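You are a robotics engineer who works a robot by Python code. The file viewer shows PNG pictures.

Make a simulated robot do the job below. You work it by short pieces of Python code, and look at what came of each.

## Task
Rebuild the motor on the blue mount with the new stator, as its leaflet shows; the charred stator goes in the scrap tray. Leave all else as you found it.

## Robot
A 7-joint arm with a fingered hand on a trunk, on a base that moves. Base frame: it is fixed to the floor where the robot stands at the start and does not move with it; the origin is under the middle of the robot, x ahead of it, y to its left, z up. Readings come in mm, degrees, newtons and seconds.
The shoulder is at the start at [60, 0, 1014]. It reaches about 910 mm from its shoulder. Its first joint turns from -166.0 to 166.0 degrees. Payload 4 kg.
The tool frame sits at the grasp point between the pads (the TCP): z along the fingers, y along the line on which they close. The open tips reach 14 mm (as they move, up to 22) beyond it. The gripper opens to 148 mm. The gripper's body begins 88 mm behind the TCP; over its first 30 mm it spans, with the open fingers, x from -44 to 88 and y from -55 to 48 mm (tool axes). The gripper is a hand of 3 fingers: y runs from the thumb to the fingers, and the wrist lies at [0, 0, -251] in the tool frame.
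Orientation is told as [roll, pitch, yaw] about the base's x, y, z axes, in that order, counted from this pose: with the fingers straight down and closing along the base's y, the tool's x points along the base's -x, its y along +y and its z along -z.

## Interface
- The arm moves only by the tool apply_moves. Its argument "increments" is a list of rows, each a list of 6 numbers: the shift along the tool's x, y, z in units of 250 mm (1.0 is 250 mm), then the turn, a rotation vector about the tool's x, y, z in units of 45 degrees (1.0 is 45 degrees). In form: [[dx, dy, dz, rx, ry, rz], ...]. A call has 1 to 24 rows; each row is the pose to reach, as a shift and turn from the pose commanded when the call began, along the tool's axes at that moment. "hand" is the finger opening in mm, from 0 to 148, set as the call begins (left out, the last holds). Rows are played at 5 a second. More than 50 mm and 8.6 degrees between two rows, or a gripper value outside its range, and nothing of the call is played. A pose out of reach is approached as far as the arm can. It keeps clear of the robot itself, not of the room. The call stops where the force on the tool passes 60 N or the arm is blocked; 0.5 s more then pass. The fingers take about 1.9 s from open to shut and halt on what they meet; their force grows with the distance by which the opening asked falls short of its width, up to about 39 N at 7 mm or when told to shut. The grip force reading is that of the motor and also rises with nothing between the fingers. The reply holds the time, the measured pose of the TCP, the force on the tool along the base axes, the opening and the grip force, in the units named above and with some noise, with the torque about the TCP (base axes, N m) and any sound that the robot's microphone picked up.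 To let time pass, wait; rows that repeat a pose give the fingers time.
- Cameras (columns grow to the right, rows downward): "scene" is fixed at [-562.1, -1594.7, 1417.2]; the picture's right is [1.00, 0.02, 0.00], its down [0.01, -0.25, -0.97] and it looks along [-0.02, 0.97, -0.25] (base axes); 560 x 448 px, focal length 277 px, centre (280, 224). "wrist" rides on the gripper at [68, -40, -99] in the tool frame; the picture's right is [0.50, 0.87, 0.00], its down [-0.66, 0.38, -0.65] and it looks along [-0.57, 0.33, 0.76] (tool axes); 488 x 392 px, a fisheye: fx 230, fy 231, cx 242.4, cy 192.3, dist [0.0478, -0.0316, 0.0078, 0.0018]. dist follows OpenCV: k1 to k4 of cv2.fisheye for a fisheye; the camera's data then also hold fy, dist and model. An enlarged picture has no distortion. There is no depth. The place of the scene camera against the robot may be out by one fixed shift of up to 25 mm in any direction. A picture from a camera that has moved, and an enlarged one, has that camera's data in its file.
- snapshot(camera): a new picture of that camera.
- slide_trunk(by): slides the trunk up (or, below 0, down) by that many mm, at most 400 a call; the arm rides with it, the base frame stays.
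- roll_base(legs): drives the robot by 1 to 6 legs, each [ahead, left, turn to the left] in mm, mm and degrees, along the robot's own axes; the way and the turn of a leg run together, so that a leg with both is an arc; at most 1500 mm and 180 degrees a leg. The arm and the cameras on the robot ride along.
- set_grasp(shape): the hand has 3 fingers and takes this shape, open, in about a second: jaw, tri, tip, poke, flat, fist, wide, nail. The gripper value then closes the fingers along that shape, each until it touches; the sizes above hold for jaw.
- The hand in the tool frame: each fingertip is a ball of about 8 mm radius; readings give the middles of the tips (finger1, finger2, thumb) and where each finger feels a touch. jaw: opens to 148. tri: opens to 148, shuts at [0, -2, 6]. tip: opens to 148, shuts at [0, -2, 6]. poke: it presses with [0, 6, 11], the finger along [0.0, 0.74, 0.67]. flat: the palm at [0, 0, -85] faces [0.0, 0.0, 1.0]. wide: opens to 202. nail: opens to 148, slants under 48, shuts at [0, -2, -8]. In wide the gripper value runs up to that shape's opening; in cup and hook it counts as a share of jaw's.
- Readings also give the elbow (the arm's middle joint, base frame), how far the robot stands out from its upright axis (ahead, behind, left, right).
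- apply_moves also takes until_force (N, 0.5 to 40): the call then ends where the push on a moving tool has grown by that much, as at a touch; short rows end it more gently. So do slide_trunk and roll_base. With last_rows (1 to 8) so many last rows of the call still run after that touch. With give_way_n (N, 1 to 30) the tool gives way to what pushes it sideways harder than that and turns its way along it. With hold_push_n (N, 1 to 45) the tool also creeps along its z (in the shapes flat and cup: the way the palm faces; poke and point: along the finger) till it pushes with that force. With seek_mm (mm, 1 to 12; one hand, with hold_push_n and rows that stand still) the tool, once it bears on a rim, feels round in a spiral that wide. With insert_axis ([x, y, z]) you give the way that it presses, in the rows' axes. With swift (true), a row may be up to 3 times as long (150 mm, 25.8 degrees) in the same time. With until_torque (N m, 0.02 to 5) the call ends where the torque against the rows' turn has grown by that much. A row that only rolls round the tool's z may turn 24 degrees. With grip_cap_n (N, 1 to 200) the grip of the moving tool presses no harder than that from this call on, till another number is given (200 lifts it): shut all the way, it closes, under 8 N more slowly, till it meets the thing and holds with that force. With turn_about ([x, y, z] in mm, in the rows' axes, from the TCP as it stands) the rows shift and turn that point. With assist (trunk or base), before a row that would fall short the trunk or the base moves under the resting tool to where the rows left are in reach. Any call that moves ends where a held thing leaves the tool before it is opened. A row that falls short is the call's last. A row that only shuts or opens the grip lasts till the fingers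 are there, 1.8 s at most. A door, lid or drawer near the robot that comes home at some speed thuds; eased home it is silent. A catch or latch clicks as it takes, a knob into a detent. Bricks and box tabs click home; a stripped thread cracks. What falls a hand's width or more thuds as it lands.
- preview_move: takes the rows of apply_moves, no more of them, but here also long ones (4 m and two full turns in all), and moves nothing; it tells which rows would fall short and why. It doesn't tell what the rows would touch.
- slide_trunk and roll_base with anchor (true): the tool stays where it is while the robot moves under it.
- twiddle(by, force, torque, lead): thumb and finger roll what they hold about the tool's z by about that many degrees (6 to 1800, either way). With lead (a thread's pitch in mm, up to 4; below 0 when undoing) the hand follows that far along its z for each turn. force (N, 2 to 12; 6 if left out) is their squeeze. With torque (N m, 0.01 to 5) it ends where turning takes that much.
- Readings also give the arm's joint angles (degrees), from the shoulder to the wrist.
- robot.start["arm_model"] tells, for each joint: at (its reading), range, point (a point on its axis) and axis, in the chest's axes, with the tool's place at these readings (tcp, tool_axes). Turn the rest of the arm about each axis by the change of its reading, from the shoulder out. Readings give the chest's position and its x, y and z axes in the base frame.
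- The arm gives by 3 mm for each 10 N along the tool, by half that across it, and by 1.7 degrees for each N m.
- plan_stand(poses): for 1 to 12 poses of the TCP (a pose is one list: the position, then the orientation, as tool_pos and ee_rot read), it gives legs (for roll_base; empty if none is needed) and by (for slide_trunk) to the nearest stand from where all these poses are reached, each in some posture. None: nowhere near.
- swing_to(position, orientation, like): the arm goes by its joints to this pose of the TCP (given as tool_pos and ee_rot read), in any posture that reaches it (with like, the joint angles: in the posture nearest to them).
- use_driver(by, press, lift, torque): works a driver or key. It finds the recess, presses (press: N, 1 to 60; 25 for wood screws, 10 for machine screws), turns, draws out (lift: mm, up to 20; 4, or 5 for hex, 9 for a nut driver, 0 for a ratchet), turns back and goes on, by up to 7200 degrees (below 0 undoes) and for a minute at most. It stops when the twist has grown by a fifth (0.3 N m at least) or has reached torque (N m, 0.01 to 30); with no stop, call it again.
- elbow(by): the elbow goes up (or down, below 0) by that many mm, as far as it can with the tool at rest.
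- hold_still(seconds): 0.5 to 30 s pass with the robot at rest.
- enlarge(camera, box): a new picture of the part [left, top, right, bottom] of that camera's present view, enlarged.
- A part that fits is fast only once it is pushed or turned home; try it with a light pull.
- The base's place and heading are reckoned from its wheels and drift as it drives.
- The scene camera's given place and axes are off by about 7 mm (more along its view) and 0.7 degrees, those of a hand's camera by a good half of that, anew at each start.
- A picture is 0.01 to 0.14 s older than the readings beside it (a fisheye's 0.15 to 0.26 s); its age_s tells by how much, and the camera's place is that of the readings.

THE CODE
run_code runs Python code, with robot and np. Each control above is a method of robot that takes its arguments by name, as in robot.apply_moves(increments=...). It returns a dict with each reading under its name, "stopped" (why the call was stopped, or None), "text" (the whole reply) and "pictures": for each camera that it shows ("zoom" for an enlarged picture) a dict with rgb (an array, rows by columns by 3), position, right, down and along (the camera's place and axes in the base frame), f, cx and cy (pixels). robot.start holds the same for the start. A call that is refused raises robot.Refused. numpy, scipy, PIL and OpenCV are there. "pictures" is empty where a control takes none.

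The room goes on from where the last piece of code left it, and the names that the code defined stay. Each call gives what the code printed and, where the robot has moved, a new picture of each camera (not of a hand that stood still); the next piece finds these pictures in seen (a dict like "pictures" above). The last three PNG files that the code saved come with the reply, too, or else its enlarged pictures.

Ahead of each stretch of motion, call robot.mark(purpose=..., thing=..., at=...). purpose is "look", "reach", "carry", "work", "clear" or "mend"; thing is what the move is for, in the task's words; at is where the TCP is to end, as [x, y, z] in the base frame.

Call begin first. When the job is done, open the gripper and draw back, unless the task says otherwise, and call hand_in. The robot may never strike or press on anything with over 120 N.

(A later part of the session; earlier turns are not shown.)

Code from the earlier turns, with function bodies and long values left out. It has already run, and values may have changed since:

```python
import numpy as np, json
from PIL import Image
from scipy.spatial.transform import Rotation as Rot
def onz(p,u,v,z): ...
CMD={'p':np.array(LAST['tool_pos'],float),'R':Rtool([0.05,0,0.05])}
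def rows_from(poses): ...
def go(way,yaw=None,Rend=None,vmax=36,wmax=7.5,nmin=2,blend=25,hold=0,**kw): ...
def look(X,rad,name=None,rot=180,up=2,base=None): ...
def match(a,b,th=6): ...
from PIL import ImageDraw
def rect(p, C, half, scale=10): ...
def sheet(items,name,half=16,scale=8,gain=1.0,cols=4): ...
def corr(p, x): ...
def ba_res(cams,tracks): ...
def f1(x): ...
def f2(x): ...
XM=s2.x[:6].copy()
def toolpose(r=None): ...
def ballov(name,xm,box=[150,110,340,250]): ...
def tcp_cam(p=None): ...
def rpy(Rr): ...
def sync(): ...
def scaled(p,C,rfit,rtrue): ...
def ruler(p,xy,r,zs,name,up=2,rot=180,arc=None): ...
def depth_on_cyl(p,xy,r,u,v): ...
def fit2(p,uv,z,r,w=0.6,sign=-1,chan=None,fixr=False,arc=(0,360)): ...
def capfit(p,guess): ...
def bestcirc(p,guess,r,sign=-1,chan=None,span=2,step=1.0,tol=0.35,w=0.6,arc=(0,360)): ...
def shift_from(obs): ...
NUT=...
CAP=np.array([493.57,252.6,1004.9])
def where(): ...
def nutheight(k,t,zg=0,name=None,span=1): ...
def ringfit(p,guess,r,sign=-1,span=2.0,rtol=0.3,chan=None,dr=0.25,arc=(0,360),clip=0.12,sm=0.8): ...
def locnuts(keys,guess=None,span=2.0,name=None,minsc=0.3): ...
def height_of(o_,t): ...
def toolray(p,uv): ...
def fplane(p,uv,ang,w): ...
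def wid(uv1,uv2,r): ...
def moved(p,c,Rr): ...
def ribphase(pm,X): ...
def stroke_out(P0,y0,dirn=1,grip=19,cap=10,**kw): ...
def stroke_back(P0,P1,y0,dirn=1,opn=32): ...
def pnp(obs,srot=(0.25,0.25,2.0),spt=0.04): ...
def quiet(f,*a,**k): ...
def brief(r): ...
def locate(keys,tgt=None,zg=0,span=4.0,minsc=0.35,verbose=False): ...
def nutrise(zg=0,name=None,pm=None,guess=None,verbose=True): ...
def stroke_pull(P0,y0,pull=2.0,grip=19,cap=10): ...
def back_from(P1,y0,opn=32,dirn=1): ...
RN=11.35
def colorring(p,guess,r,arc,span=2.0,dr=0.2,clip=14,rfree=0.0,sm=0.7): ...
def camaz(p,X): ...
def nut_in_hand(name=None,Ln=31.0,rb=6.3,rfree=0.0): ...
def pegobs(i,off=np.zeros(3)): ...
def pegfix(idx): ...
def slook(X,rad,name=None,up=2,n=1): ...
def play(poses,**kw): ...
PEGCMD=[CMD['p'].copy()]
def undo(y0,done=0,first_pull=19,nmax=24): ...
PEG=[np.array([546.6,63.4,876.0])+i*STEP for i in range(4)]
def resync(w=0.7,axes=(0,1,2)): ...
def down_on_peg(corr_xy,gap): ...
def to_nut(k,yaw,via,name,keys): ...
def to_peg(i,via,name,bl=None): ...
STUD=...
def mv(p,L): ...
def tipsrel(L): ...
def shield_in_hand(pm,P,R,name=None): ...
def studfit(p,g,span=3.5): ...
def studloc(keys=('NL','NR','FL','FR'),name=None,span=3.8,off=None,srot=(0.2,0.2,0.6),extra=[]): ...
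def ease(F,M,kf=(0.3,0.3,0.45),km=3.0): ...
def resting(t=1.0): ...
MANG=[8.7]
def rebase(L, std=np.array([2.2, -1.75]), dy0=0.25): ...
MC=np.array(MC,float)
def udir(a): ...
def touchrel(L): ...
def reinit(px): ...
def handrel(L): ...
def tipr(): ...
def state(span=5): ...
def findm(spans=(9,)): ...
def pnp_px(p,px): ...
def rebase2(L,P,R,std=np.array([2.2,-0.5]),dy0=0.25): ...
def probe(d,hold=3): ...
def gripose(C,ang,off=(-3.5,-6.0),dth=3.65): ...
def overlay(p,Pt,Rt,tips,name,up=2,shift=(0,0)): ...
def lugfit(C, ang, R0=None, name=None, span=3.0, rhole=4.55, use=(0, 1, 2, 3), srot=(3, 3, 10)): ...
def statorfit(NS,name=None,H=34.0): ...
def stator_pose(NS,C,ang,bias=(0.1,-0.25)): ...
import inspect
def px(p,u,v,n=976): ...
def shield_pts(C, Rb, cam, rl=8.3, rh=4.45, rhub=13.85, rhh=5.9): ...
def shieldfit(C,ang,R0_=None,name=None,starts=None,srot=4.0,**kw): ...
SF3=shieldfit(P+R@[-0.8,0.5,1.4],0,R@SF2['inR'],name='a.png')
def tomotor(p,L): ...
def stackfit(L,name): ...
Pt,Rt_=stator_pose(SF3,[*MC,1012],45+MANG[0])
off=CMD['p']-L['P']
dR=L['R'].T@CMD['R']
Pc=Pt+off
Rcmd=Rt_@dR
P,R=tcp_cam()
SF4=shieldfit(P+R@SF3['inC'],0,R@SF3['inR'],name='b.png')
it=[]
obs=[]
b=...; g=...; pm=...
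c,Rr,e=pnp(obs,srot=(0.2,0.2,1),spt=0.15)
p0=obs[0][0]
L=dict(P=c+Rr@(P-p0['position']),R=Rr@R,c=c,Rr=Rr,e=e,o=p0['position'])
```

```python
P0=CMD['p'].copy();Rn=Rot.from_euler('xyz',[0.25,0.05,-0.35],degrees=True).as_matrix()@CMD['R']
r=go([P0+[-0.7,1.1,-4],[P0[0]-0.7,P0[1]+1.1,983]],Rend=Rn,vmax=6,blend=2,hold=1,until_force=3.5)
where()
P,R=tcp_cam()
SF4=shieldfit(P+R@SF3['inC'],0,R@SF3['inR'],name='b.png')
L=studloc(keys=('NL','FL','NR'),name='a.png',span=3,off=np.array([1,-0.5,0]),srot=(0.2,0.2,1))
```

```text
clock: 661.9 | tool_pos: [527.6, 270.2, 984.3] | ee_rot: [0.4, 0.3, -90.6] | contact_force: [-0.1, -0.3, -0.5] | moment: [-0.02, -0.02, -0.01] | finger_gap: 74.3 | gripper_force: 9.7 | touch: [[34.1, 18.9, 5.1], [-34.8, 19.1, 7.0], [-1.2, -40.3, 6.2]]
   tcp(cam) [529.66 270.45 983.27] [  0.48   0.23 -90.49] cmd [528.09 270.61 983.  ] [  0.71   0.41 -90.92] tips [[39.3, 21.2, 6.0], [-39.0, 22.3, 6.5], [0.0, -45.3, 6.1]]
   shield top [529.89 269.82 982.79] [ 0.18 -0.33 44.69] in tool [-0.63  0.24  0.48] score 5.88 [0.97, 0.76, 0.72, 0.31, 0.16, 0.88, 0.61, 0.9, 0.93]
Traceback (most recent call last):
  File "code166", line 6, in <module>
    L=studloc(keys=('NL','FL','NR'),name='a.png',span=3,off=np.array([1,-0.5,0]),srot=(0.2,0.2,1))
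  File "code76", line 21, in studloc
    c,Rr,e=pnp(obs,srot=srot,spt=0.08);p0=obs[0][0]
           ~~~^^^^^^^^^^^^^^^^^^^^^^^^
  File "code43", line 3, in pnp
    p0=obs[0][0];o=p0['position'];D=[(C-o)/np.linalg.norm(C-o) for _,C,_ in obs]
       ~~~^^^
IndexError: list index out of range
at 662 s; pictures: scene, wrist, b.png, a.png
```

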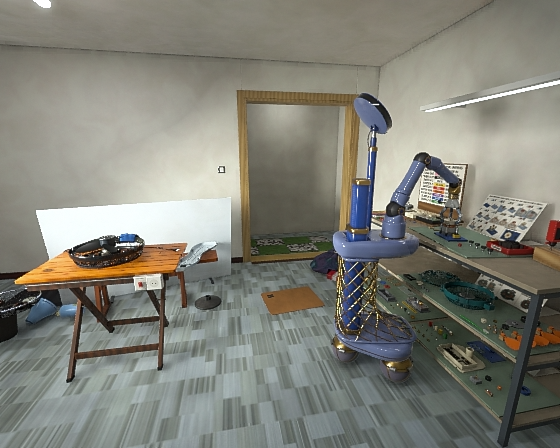

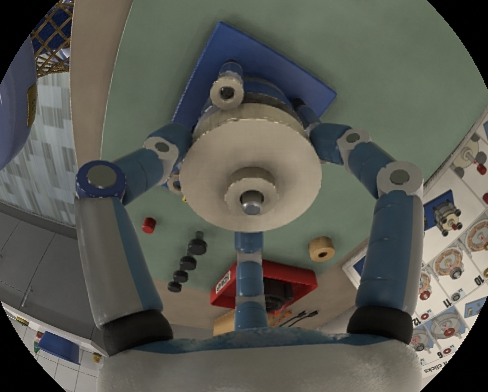

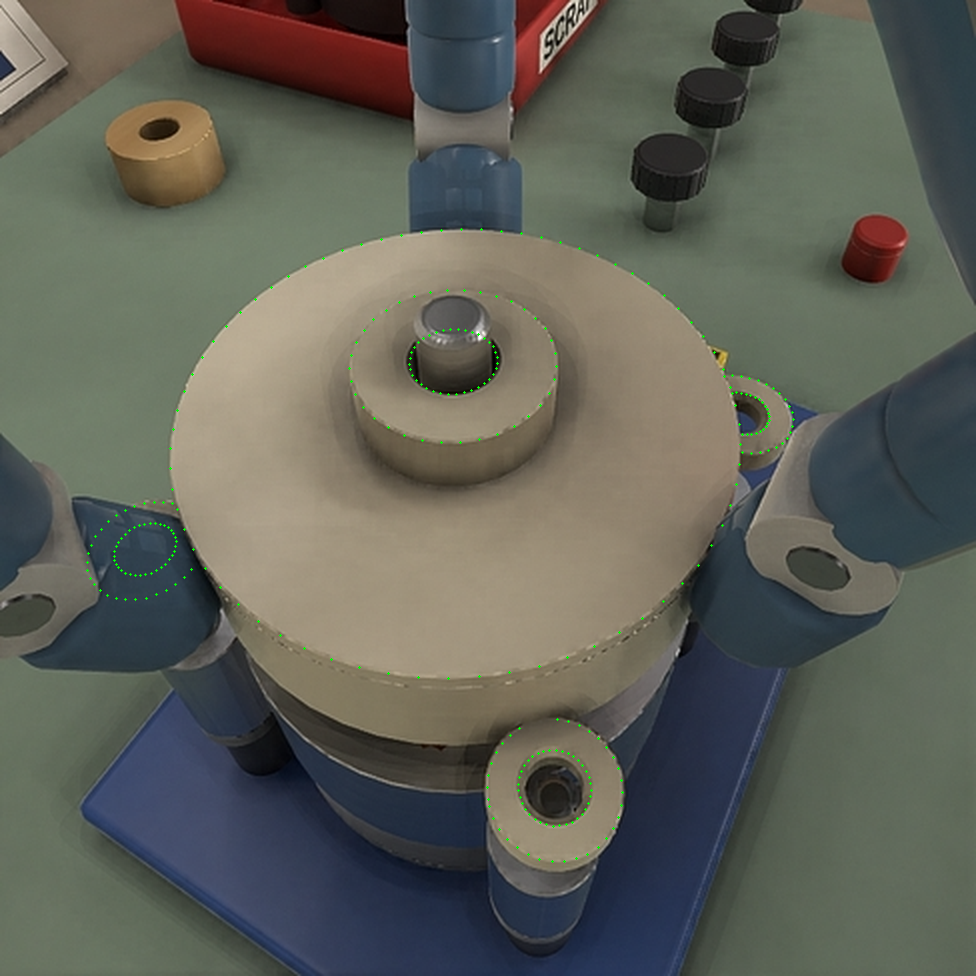

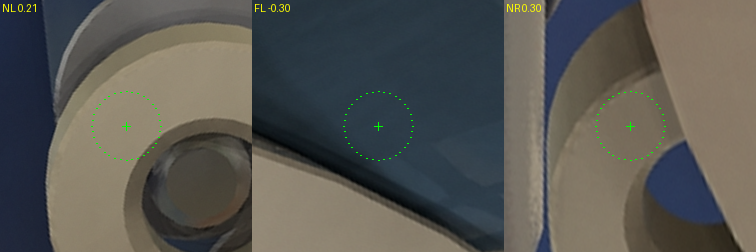

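```python
hole=SF4['C']+SF4['R']@(48.1*udir(90)+[0,0,-17.1]);print('hole',hole)
g=np.r_[hole[:2],956.3]
pm=corr(look(g,12),XM)
b=colorring(pm,g,1.9,(0,354),span=2.0,dr=0.18,clip=14);print(b[0]-g,b[1:])
b1=colorring(pm,g-[0,0,1.0],3.0,(0,354),span=2.0,dr=0.18,clip=14,rfree=0.2);print(b1[0]-g,b1[1:])
gs=np.r_[SF4['C'][:2],1000];pm2=corr(look(gs,14),XM);b2=colorring(pm2,gs,3.8,(0,354),span=2,rfree=0.1);print('shaft',b2[0]-gs,b2[1:])
sheet([('stud',pm,b[0],1.9),('stud',pm,b1[0],b1[1]),('shaft',pm2,b2[0],b2[1])],'a.png',half=8,scale=20,gain=1.5)
```

```text
hole [496.1  304.13 965.85]
[ 0.31 -1.61  0.  ] (np.float64(1.9), np.float64(0.72))
[ 0.43 -1.64 -1.  ] (np.float64(2.739), np.float64(0.97))
shaft [ 0.48 -0.9   0.  ] (np.float64(3.937), np.float64(0.98))
at 662 s; pictures: a.png
```

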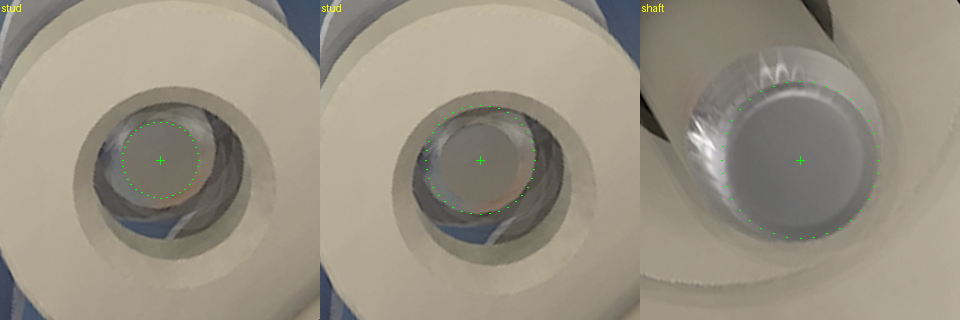

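```python
P0=CMD['p'].copy();Rn=Rot.from_euler('xyz',[0,0,0.5],degrees=True).as_matrix()@CMD['R']
poses=[(P0+[0.2,-0.7,-2.5],Rn)]+[(np.array([P0[0]+0.2,P0[1]-0.7,z]),Rn) for z in (976.5,972.5,968.5,965,962,960.2,960.2)]
r=play(poses,until_force=5)
where()
P,R=tcp_cam()
SF5=shieldfit(P+R@SF3['inC'],0,R@SF3['inR'],name='b.png')
```

```text
clock: 663.4 | tool_pos: [527.2, 270.3, 975.1] | ee_rot: [0.3, 0.7, -90.2] | contact_force: [-1.6, 0.1, 9.8] | moment: [-0.01, 0.35, -0.04] | finger_gap: 52.2 | gripper_force: 9.9 | stopped in row 5: the force on the tool changed by as much as was asked; the commanded pose now lies on the row's line, as far along as the tool got
   tcp(cam) [529.38 269.64 978.14] [  0.6    0.59 -89.95] cmd [528.29 269.91 974.92] [  0.71   0.41 -90.42] tips [[22.3, 12.9, 1.5], [-20.9, 12.7, 1.5], [0.6, -30.1, 3.1]]
   shield top [528.57 270.76 972.06] [-7.68 -2.64 48.45] in tool [ 1.06 -0.87  6.07] score 3.38 [0.24, 0.44, 0.53, 0.28, 0.35, 0.94, 0.54, 0.22, 0.35]
at 664 s; pictures: scene, wrist, b.png
```

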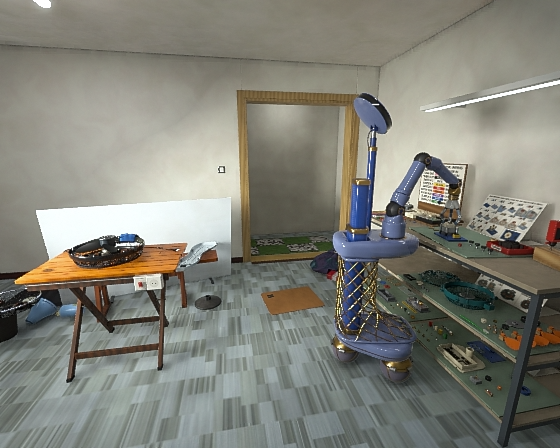

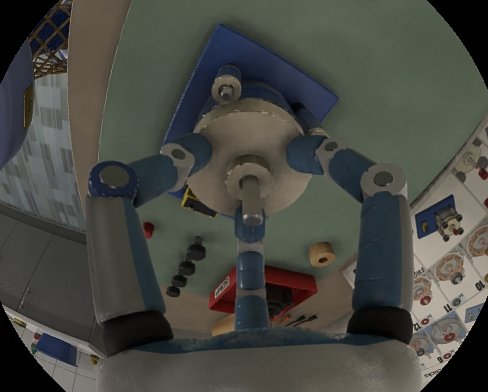

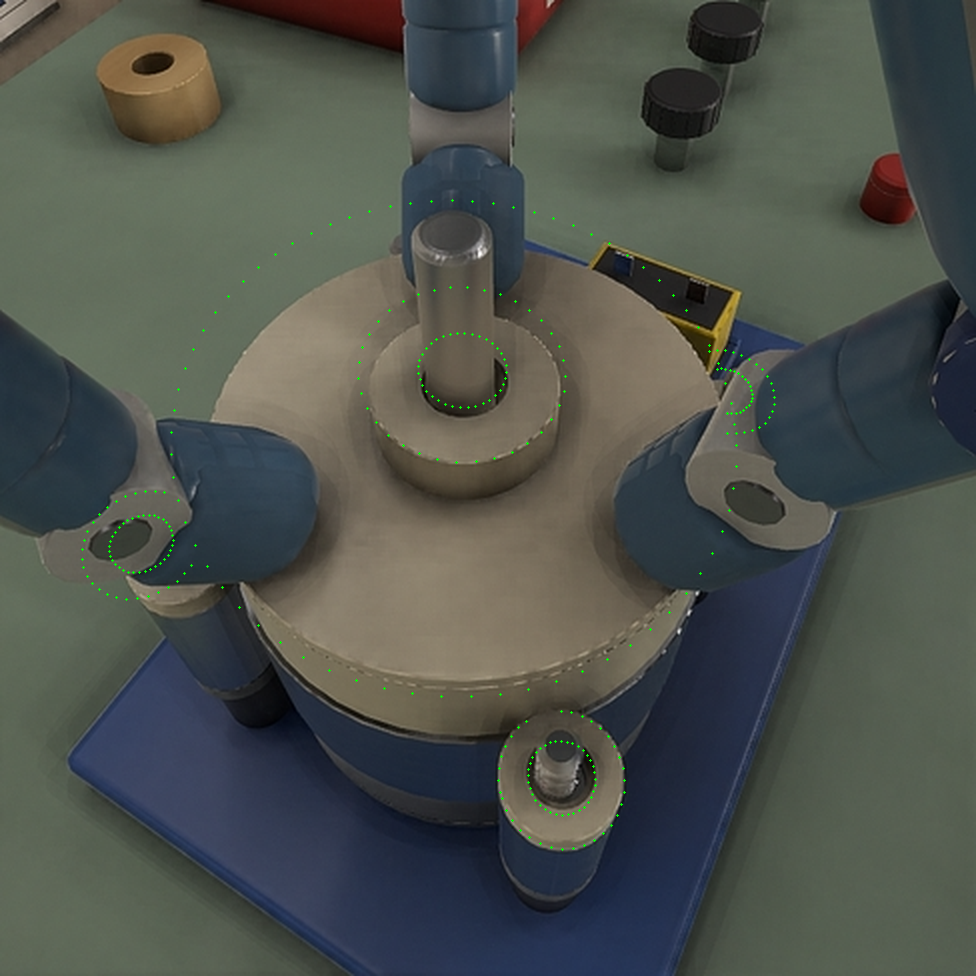

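```python
SF5=shieldfit([529.5,269.5,960.4],45,name='b.png',srot=1.0)
p=look([496,304,945],22,'a.png')
where()
```

```text
shield top [530.25 266.91 962.17] [-0.58  0.02 45.99] in tool [-2.9   0.7  15.94] score 4.88 [0.71, 0.8, 0.53, 0.5, 0.2, 0.83, 0.75, 0.23, 0.39]
   tcp(cam) [529.38 269.64 978.14] [  0.6    0.59 -89.95] cmd [528.29 269.91 974.92] [  0.71   0.41 -90.42] tips [[22.3, 12.9, 1.5], [-20.9, 12.7, 1.5], [0.6, -30.1, 3.1]]
at 664 s; pictures: b.png, a.png
```

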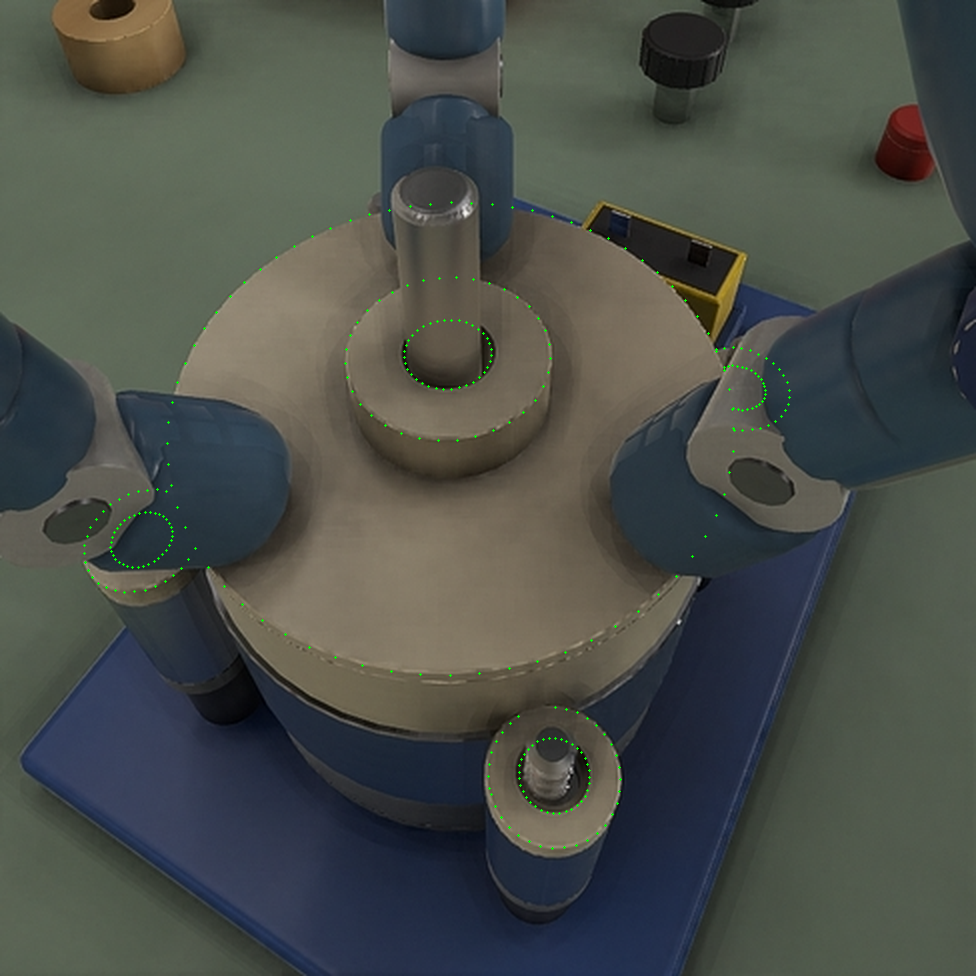

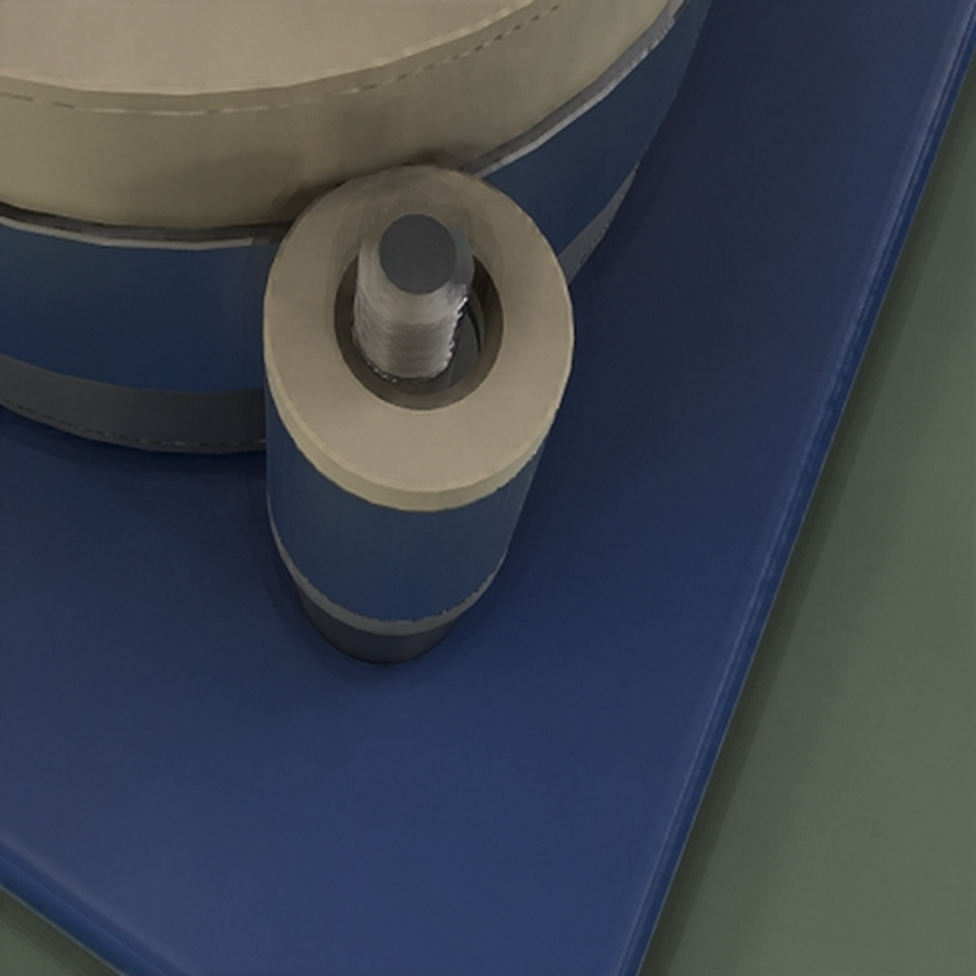

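```python
p=look([558,304,936],20,'a.png')
print(PEG,PEGCMD,NUT,CAP)
```

```text
[array([546.6,  63.4, 876. ]), array([553.56,  13.89, 876.  ]), array([560.52, -35.63, 876.  ]), array([567.48, -85.14, 876.  ])] [array([545.1 ,  62.6 , 901.48]), array([551.96,  13.29, 900.67]), array([559.02, -36.83, 902.34]), array([568.58, -86.44, 901.17])] {'NL': array([494.07, 304.11, 974.3 ]), 'NR': array([493.67, 236.09, 974.3 ]), 'FR': array([561.63, 235.6 , 974.3 ]), 'FL': array([562.03, 303.62, 974.3 ])} [ 493.57  252.6  1004.9 ]
at 664 s; pictures: a.png
```

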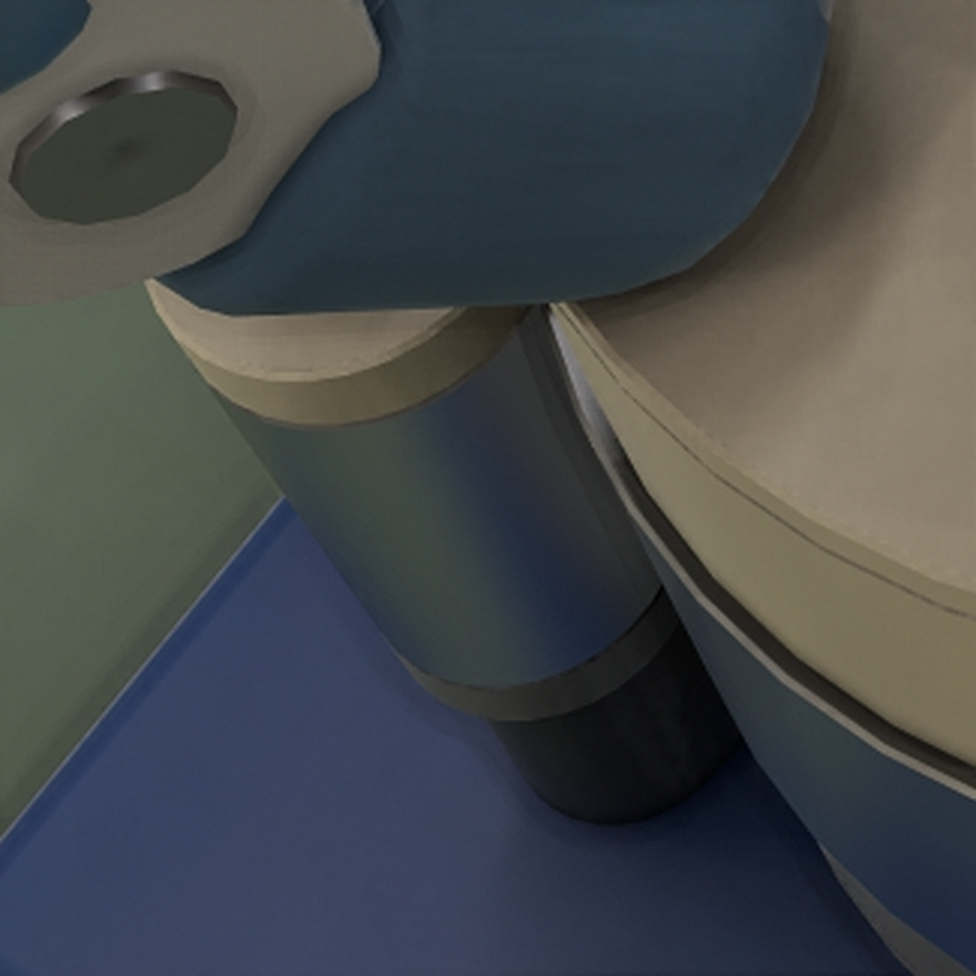

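```python
c_=[(k,v) for k,v in globals().items() if isinstance(v,dict) and 'rgb' in v and 'position' in v]
print([(k,v['rgb'].shape,np.round(v['position'])) for k,v in c_])
W=Image.new('RGB',(6*240,4*240))
for i,(k,v) in enumerate(c_[:24]):
    im=Image.fromarray(v['rgb']).resize((240,240)).rotate(180);ImageDraw.Draw(im).text((2,2),k,fill=(255,255,0));W.paste(im,(240*(i%6),240*(i//6)))
W.save('a.png')
```

```text
[('p', (488, 488, 3), array([ 489.,  336., 1076.])), ('pw', (488, 488, 3), array([ 275., -135., 1188.])), ('pw2', (488, 488, 3), array([ 275., -135., 1188.])), ('ps2', (448, 560, 3), array([ -562., -1595.,  1417.])), ('st', (448, 560, 3), array([ -553., -1579.,  1416.])), ('pa', (488, 488, 3), array([ 426.,  289., 1074.])), ('pb', (488, 488, 3), array([ 443.,  312., 1033.])), ('p_', (488, 488, 3), array([ 376.,  294., 1097.])), ('S2', (448, 560, 3), array([ -553., -1579.,  1416.])), ('pz', (448, 560, 3), array([ -553., -1579.,  1416.])), ('pv', (488, 488, 3), array([ 275., -135., 1188.])), ('W0', (392, 488, 3), array([ 275., -135., 1188.])), ('pb2', (448, 560, 3), array([ -553., -1579.,  1416.])), ('pv2', (488, 488, 3), array([ 275., -135., 1188.])), ('s2', (448, 560, 3), array([ -553., -1579.,  1416.])), ('pn', (488, 488, 3), array([ 644.,  422., 1044.])), ('pm', (488, 488, 3), array([ 485.,  337., 1081.])), ('ps_', (448, 560, 3), array([ -553., -1579.,  1416.])), ('K', (488, 488, 3), array([413.,  92., 987.])), ('pc', (488, 488, 3), array([ 467.,  264., 1100.])), ('pf', (488, 488, 3), array([ 488.,  156., 1086.])), ('_', (488, 488, 3), array([ 575.,  157., 1082.])), ('pO', (488, 488, 3), array([ 579.,  157., 1108.])), ('SC0', (448, 560, 3), array([ -553., -1579.,  1416.])), ('sp', (448, 560, 3), array([ -553., -1579.,  1416.])), ('psf', (488, 488, 3), array([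 422.,  289., 1079.])), ('Ms', (488, 488, 3), array([ 466.,  266., 1099.])), ('s0', (448, 560, 3), array([ -553., -1579.,  1416.])), ('s1', (448, 560, 3), array([ -553., -1579.,  1416.])), ('PW', (392, 488, 3), array([ 452.,  318., 1031.])), ('sA', (448, 560, 3), array([ -553., -1579.,  1416.])), ('sB', (448, 560, 3), array([ -553., -1579.,  1416.])), ('pt', (488, 488, 3), array([ 458.,  319., 1092.])), ('p0', (488, 488, 3), array([ 485.,  335., 1109.])), ('pt2', (488, 488, 3), array([ 668.,   43., 1045.])), ('pm2', (488, 488, 3), array([ 485.,  337., 1081.]))]
at 664 s; pictures: a.png
```

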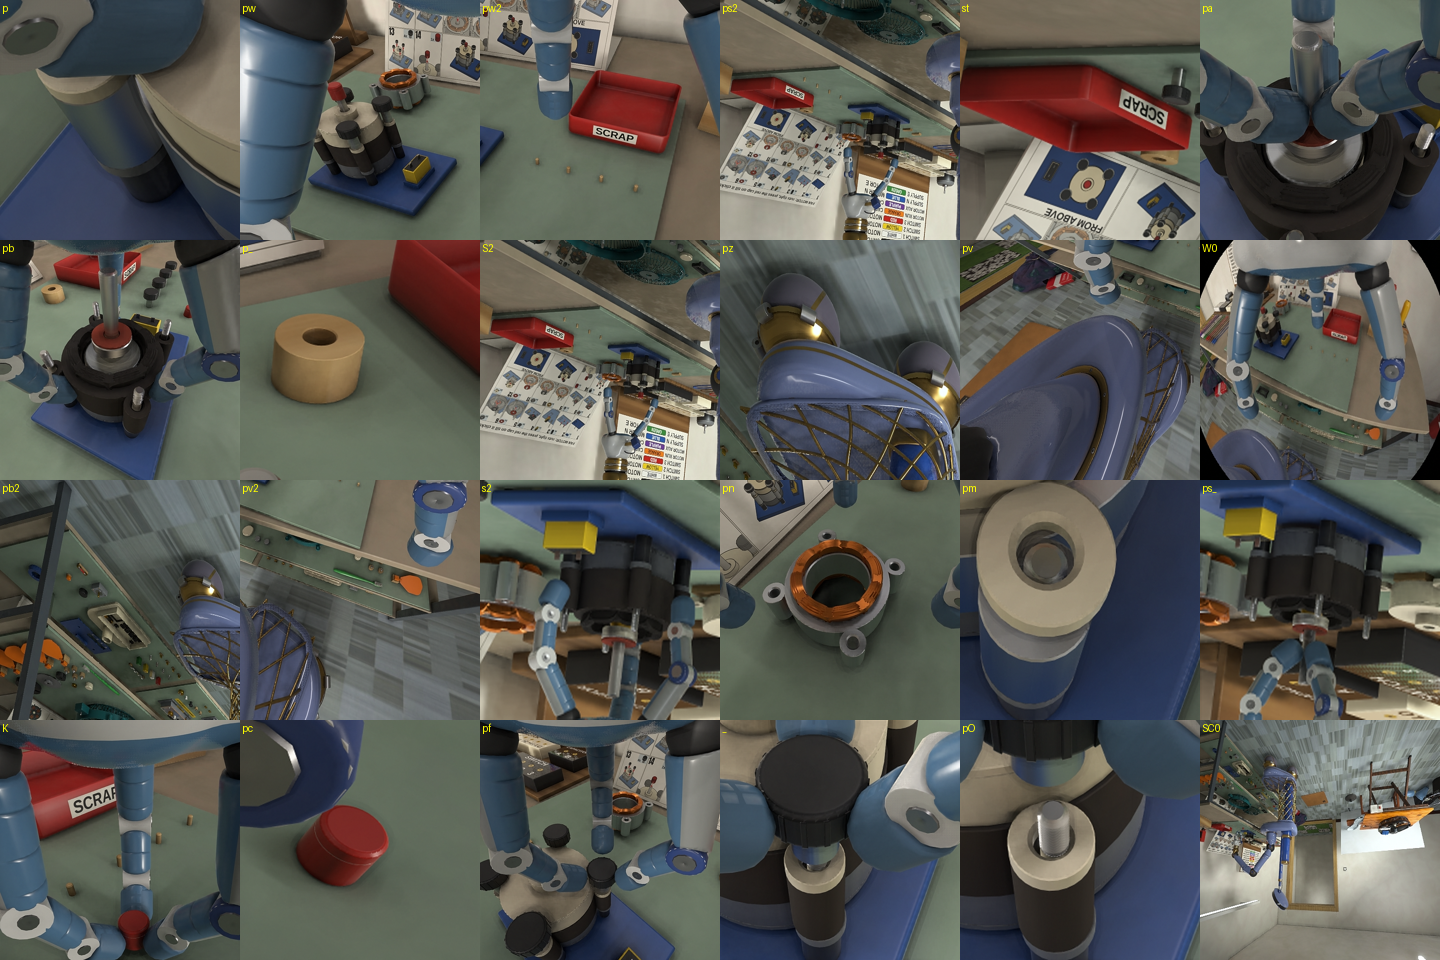

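```python
th=np.radians(MANG[0]-8.7);Rz=np.array([[np.cos(th),-np.sin(th)],[np.sin(th),np.cos(th)]])
newxy=lambda X:MC+[1,-0.5]+Rz@(np.array(X[:2])-[493.57,252.6])
it=[];NP=[]
for i in range(4):
    g=np.r_[newxy(PEG[i]),898];pm=corr(look(g,28),XM)
    b=colorring(pm,g,11.4,(0,354),span=7,dr=0.5,clip=10);NP.append(b[0]);print(i,g,b);it.append((str(i),pm,b[0],11.4))
g=np.r_[newxy([477.3,51.5]),884.5];pm=corr(look(g,28),XM);b=colorring(pm,g,7.55,(0,354),span=7,dr=0.5,clip=10);print('cap',g,b);it.append(('cap',pm,b[0],7.55));CAPP=b[0]
sheet(it,'a.png',half=24,scale=6,gain=1.8,cols=3)
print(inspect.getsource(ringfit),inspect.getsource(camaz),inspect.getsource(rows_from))
```

```text
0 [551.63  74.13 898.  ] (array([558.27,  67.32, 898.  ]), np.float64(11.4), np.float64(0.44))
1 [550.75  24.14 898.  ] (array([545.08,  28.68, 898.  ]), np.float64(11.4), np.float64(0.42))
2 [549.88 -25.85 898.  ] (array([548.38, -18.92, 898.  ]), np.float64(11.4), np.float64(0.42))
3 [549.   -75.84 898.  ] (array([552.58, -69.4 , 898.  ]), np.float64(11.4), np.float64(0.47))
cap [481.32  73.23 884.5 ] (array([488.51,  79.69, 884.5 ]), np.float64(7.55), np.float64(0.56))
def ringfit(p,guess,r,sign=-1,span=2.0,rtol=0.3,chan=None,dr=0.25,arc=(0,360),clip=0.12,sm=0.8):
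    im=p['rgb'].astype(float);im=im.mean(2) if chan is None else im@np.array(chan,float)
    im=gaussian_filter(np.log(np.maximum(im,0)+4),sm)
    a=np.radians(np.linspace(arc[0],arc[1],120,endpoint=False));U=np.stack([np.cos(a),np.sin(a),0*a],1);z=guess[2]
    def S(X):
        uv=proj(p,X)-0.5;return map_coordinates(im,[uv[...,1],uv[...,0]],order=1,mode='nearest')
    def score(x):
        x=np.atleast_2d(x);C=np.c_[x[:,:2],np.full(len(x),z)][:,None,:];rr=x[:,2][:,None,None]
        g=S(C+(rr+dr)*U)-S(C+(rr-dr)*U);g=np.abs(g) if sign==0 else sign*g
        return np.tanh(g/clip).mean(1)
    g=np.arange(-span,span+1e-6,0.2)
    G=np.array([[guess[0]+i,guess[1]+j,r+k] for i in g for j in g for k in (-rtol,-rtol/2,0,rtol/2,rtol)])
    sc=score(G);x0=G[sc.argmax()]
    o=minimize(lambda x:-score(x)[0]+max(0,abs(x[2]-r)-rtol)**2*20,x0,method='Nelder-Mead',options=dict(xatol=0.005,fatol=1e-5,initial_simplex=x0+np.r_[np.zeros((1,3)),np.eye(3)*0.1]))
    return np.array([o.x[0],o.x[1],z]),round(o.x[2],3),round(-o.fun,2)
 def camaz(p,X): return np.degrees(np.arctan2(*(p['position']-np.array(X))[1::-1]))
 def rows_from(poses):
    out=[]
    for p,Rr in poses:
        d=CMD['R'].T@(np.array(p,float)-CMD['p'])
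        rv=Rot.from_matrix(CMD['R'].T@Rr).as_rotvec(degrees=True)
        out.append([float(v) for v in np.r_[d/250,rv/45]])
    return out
at 664 s; pictures: a.png
```

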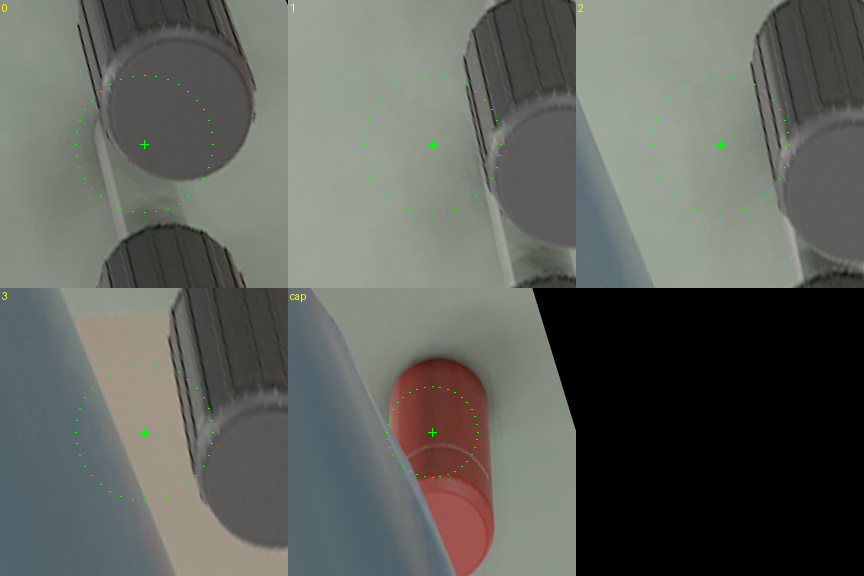

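```python
it=[];NP=[]
for i,g in enumerate([[564.3,73.5,898],[567.5,23.5,898],[571,-26.5,898],[575,-76,898]]):
    g=np.array(g);pm=corr(look(g,24),XM)
    b=colorring(pm,g,11.4,(0,354),span=2.5,dr=0.4,clip=10);NP.append(b[0]);print(i,b);it.append((str(i),pm,b[0],11.4))
sheet(it,'a.png',half=18,scale=6,gain=1.8,cols=4)
pm=corr(look([528,270,900],120,'b.png'),XM)
g=STUD['NL']+[3,-2,0];q=corr(look(g,12),XM);print(studfit(q,g,5))
```

```text
0 (array([563.86,  72.71, 898.  ]), np.float64(11.4), np.float64(0.81))
1 (array([567.36,  22.73, 898.  ]), np.float64(11.4), np.float64(0.77))
2 (array([570.91, -27.61, 898.  ]), np.float64(11.4), np.float64(0.81))
3 (array([574.24, -77.69, 898.  ]), np.float64(11.4), np.float64(0.82))
(array([500.91, 304.19, 956.3 ]), 1.9, np.float64(0.46))
at 664 s; pictures: a.png, b.png
```

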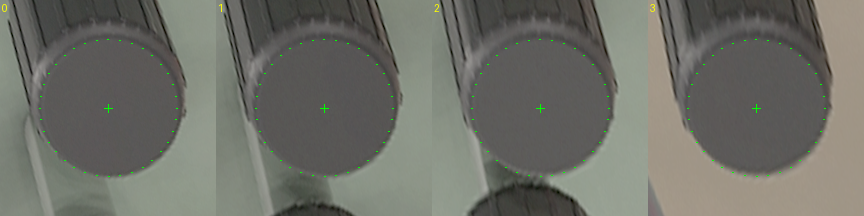

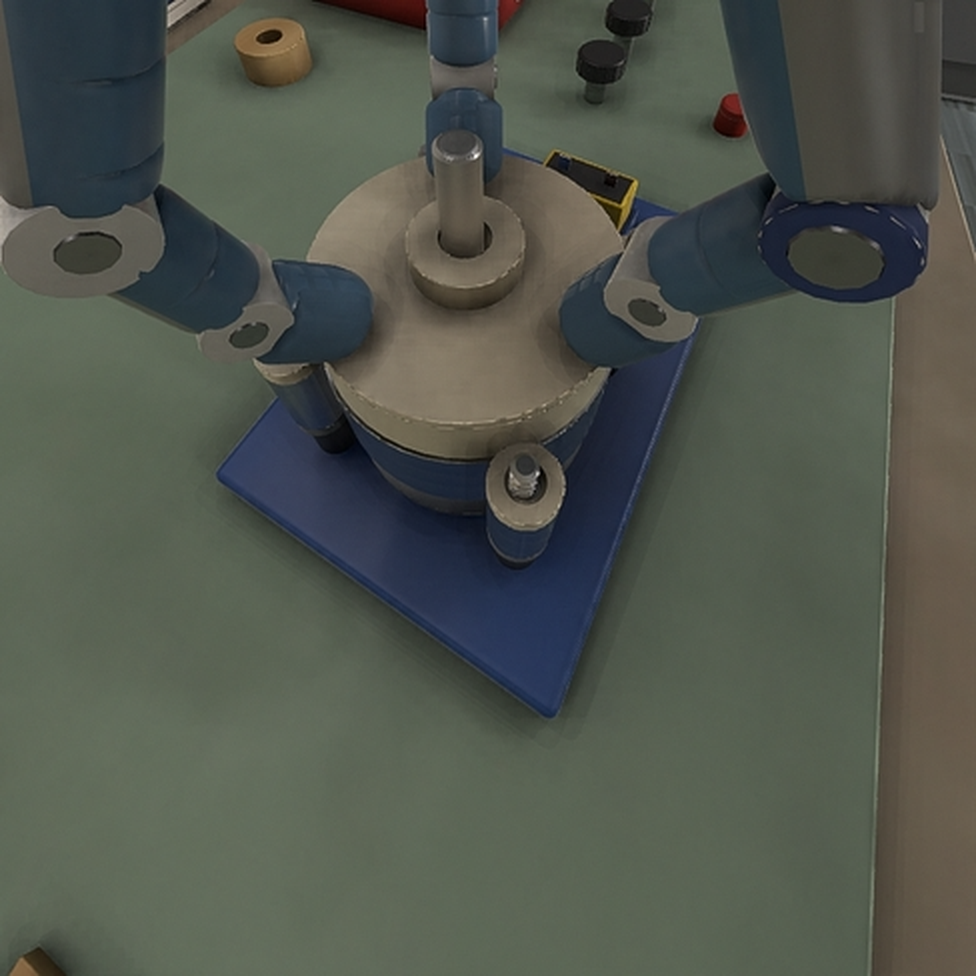

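```python
A=onz(pm,*px(pm,218,468),877);B=onz(pm,*px(pm,555,712),877);C_=onz(pm,*px(pm,697,318),877)
ang=lambda a,b:np.degrees(np.arctan2(*(b-a)[1::-1]))
print(A,B,C_,ang(B,A),ang(C_,B))
E1=onz(pm,*px(pm,893,300),867);E2=onz(pm,*px(pm,871,970),867);print(E1,E2,ang(E1,E2))
print('NL stud',onz(pm,*px(pm,526,463),956.3))
```

```text
[594.31 329.35 877.  ] [469.75 328.97 877.  ] [471.84 194.4  877.  ] 0.17574368291459846 90.88662356122288
[402.34 138.62 867.  ] [388.79 332.91 867.  ] 93.98974142659317
NL stud [496.59 299.98 956.3 ]
at 664 s; pictures: none, as the robot has not moved
```

```python
robot.mark(purpose='clear',thing='front shield',at=[529,268,1030])
r=go([[528.5,269.5,1034]],vmax=26,nmin=3,hand=60)
T=NP[0][:2]
robot.mark(purpose='reach',thing='first thumb nut',at=[float(T[0]),float(T[1]),903])
r=go([[548,160,1030],[*T,985],[*T,929]],yaw=-40,vmax=36,blend=[45,30],hold=1,hand=37)
where()
def nuttop(g,name=None,span=4):
    P,R=tcp_cam();g=np.array(g,float);pm=corr(look(g,22),XM)
    b=colorring(pm,g,11.4,(0,354),span=span,dr=0.3,clip=10)
    b=ringfit(pm,b[0],11.4,span=0.6,rtol=0.4);X=scaled(pm,b[0],b[1],RN)
    print('   nut top',X,'on given z',b[0],b[1:],'in tool',R.T@(X-P))
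    if name: sheet([('top',pm,X,RN)],name,half=20,scale=12,gain=1.8)
    return X,b[0]
X,Xz=nuttop(NP[0],'a.png')
```

```text
clock: 665.0 | tool_pos: [528.3, 267.6, 992.4] | ee_rot: [0.4, 0.4, -90.0] | contact_force: [-0.5, 0.2, 0.5] | moment: [0.0, -0.01, -0.02] | finger_gap: 57.9 | gripper_force: 0.1 | stopped in row 3: the held thing left the tool; the commanded pose is now the measured one
clock: 667.4 | tool_pos: [564.9, 69.7, 930.5] | ee_rot: [0.0, 0.3, -39.7] | contact_force: [0.7, 0.8, -0.6] | moment: [-0.02, 0.03, 0.0] | finger_gap: 37.0 | gripper_force: 0.1
   tcp(cam) [565.18  70.24 930.47] [ -0.11   0.39 -39.61] cmd [563.86  72.71 929.  ] [  0.   0. -40.] tips [[21.5, 12.1, 6.1], [-23.8, 13.8, 5.6], [-0.8, -25.4, 6.1]]
   nut top [562.09  74.41 893.94] on given z [559.81  74.52 898.  ] (np.float64(11.009), np.float64(0.98)) in tool [ 4.79  1.32 36.56]
at 667 s; pictures: scene, wrist, a.png
```

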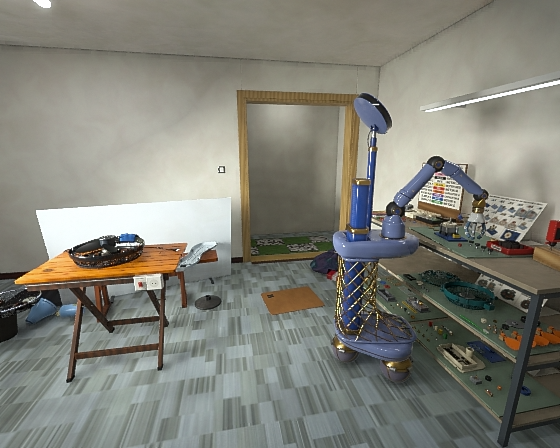

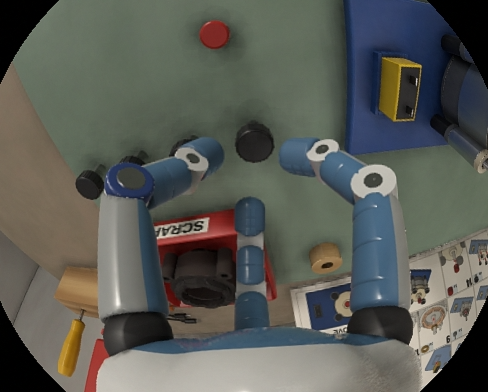

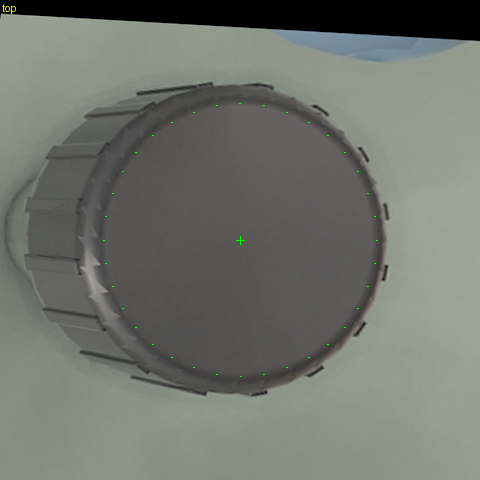

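```python
pm=corr(look([540,215,910],95,'a.png'),XM)
sp=slook([530,268,950],70,'b.png',n=2)
```

```text
at 667 s; pictures: a.png, b.png
```

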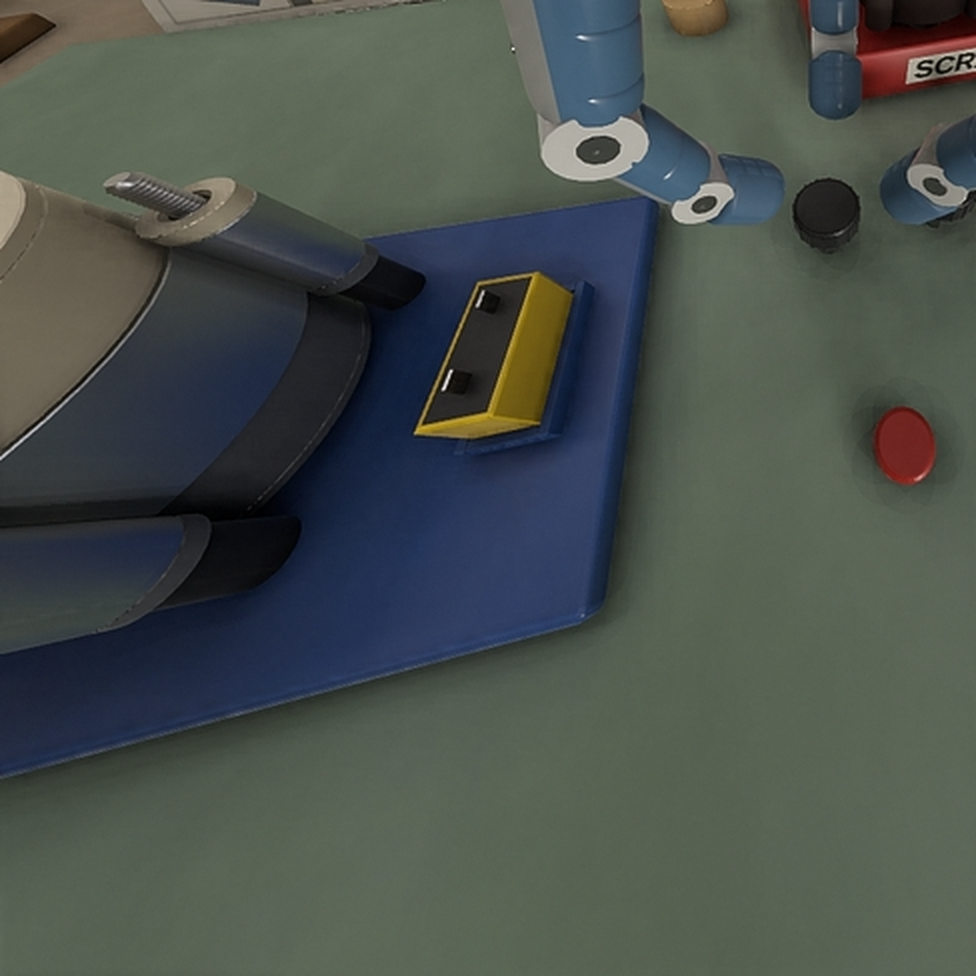

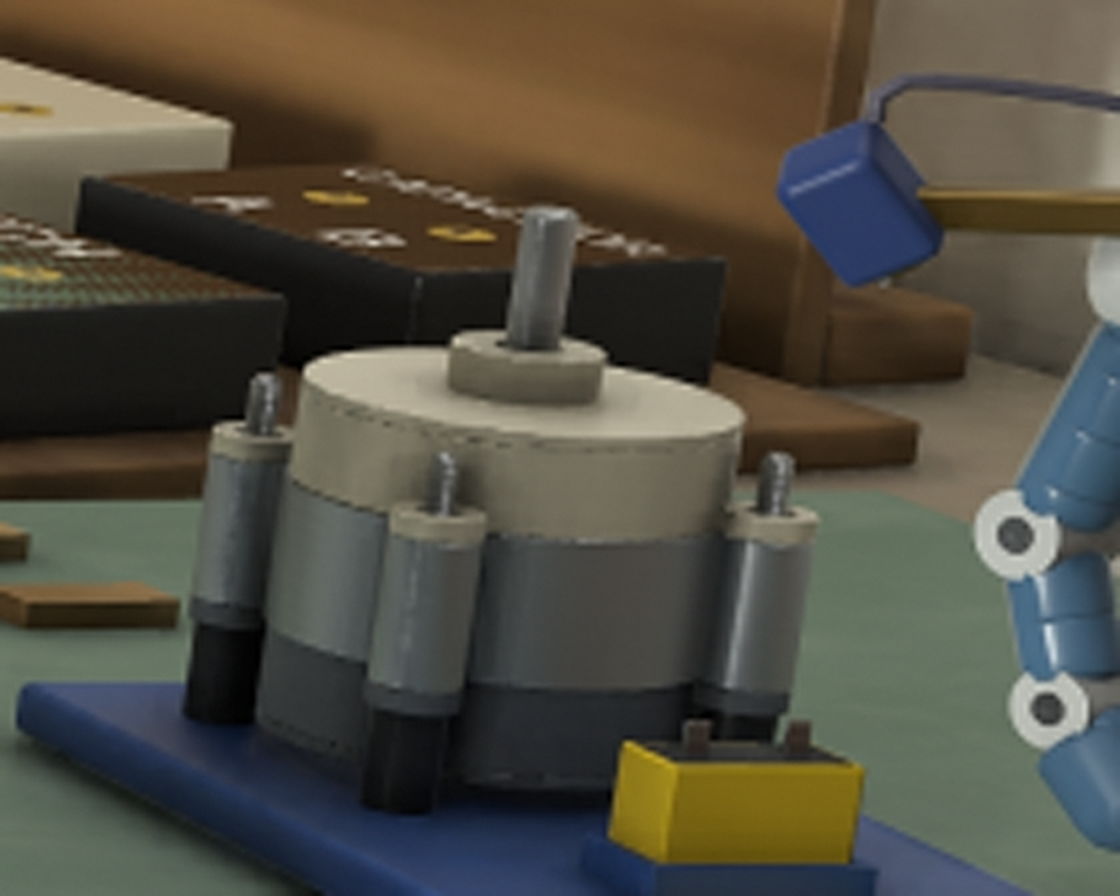

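```python
A=onz(pm,*px(pm,588,612),877);B=onz(pm,*px(pm,0,772),877);C_=onz(pm,*px(pm,652,200),877)
print(A,B,C_,ang(A,B),ang(A,C_),'FR stud',onz(pm,*px(pm,120,183),956.3))
P,R=tcp_cam()
GC=np.array([-0.87,0.5,0])
tgt=np.array([561.0,74.45,896+5.3])-R@GC
Pc=CMD['p']+(tgt-P);print(Pc)
r=go([[Pc[0],Pc[1],CMD['p'][2]-8],Pc],vmax=10,blend=4,hold=1,until_force=3)
where()
X,Xz=nuttop([561,74.45,896],'a.png',span=2.5)
```

```text
[469.29 147.3  877.  ] [467.03 265.71 877.  ] [587.42 149.07 877.  ] 91.09342734701912 0.8558554231313338 FR stud [558.9  227.63 956.3 ]
[558.69  77.08 899.84]
clock: 669.2 | tool_pos: [558.7, 74.9, 901.2] | ee_rot: [0.0, 0.3, -39.7] | contact_force: [-0.2, -0.2, 0.3] | moment: [-0.02, 0.02, -0.03] | finger_gap: 37.0 | gripper_force: 0.0
   tcp(cam) [559.72  75.7  900.78] [ -0.06   0.32 -39.64] cmd [558.69  77.08 899.84] [  0.   0. -40.] tips [[21.5, 12.1, 6.1], [-23.8, 13.8, 5.6], [-0.8, -25.4, 6.1]]
   nut top [561.5   74.6  895.87] on given z [561.4   74.61 896.  ] (np.float64(11.336), np.float64(0.93)) in tool [-2.1   0.3   4.89]
at 669 s; pictures: scene, wrist, a.png
```

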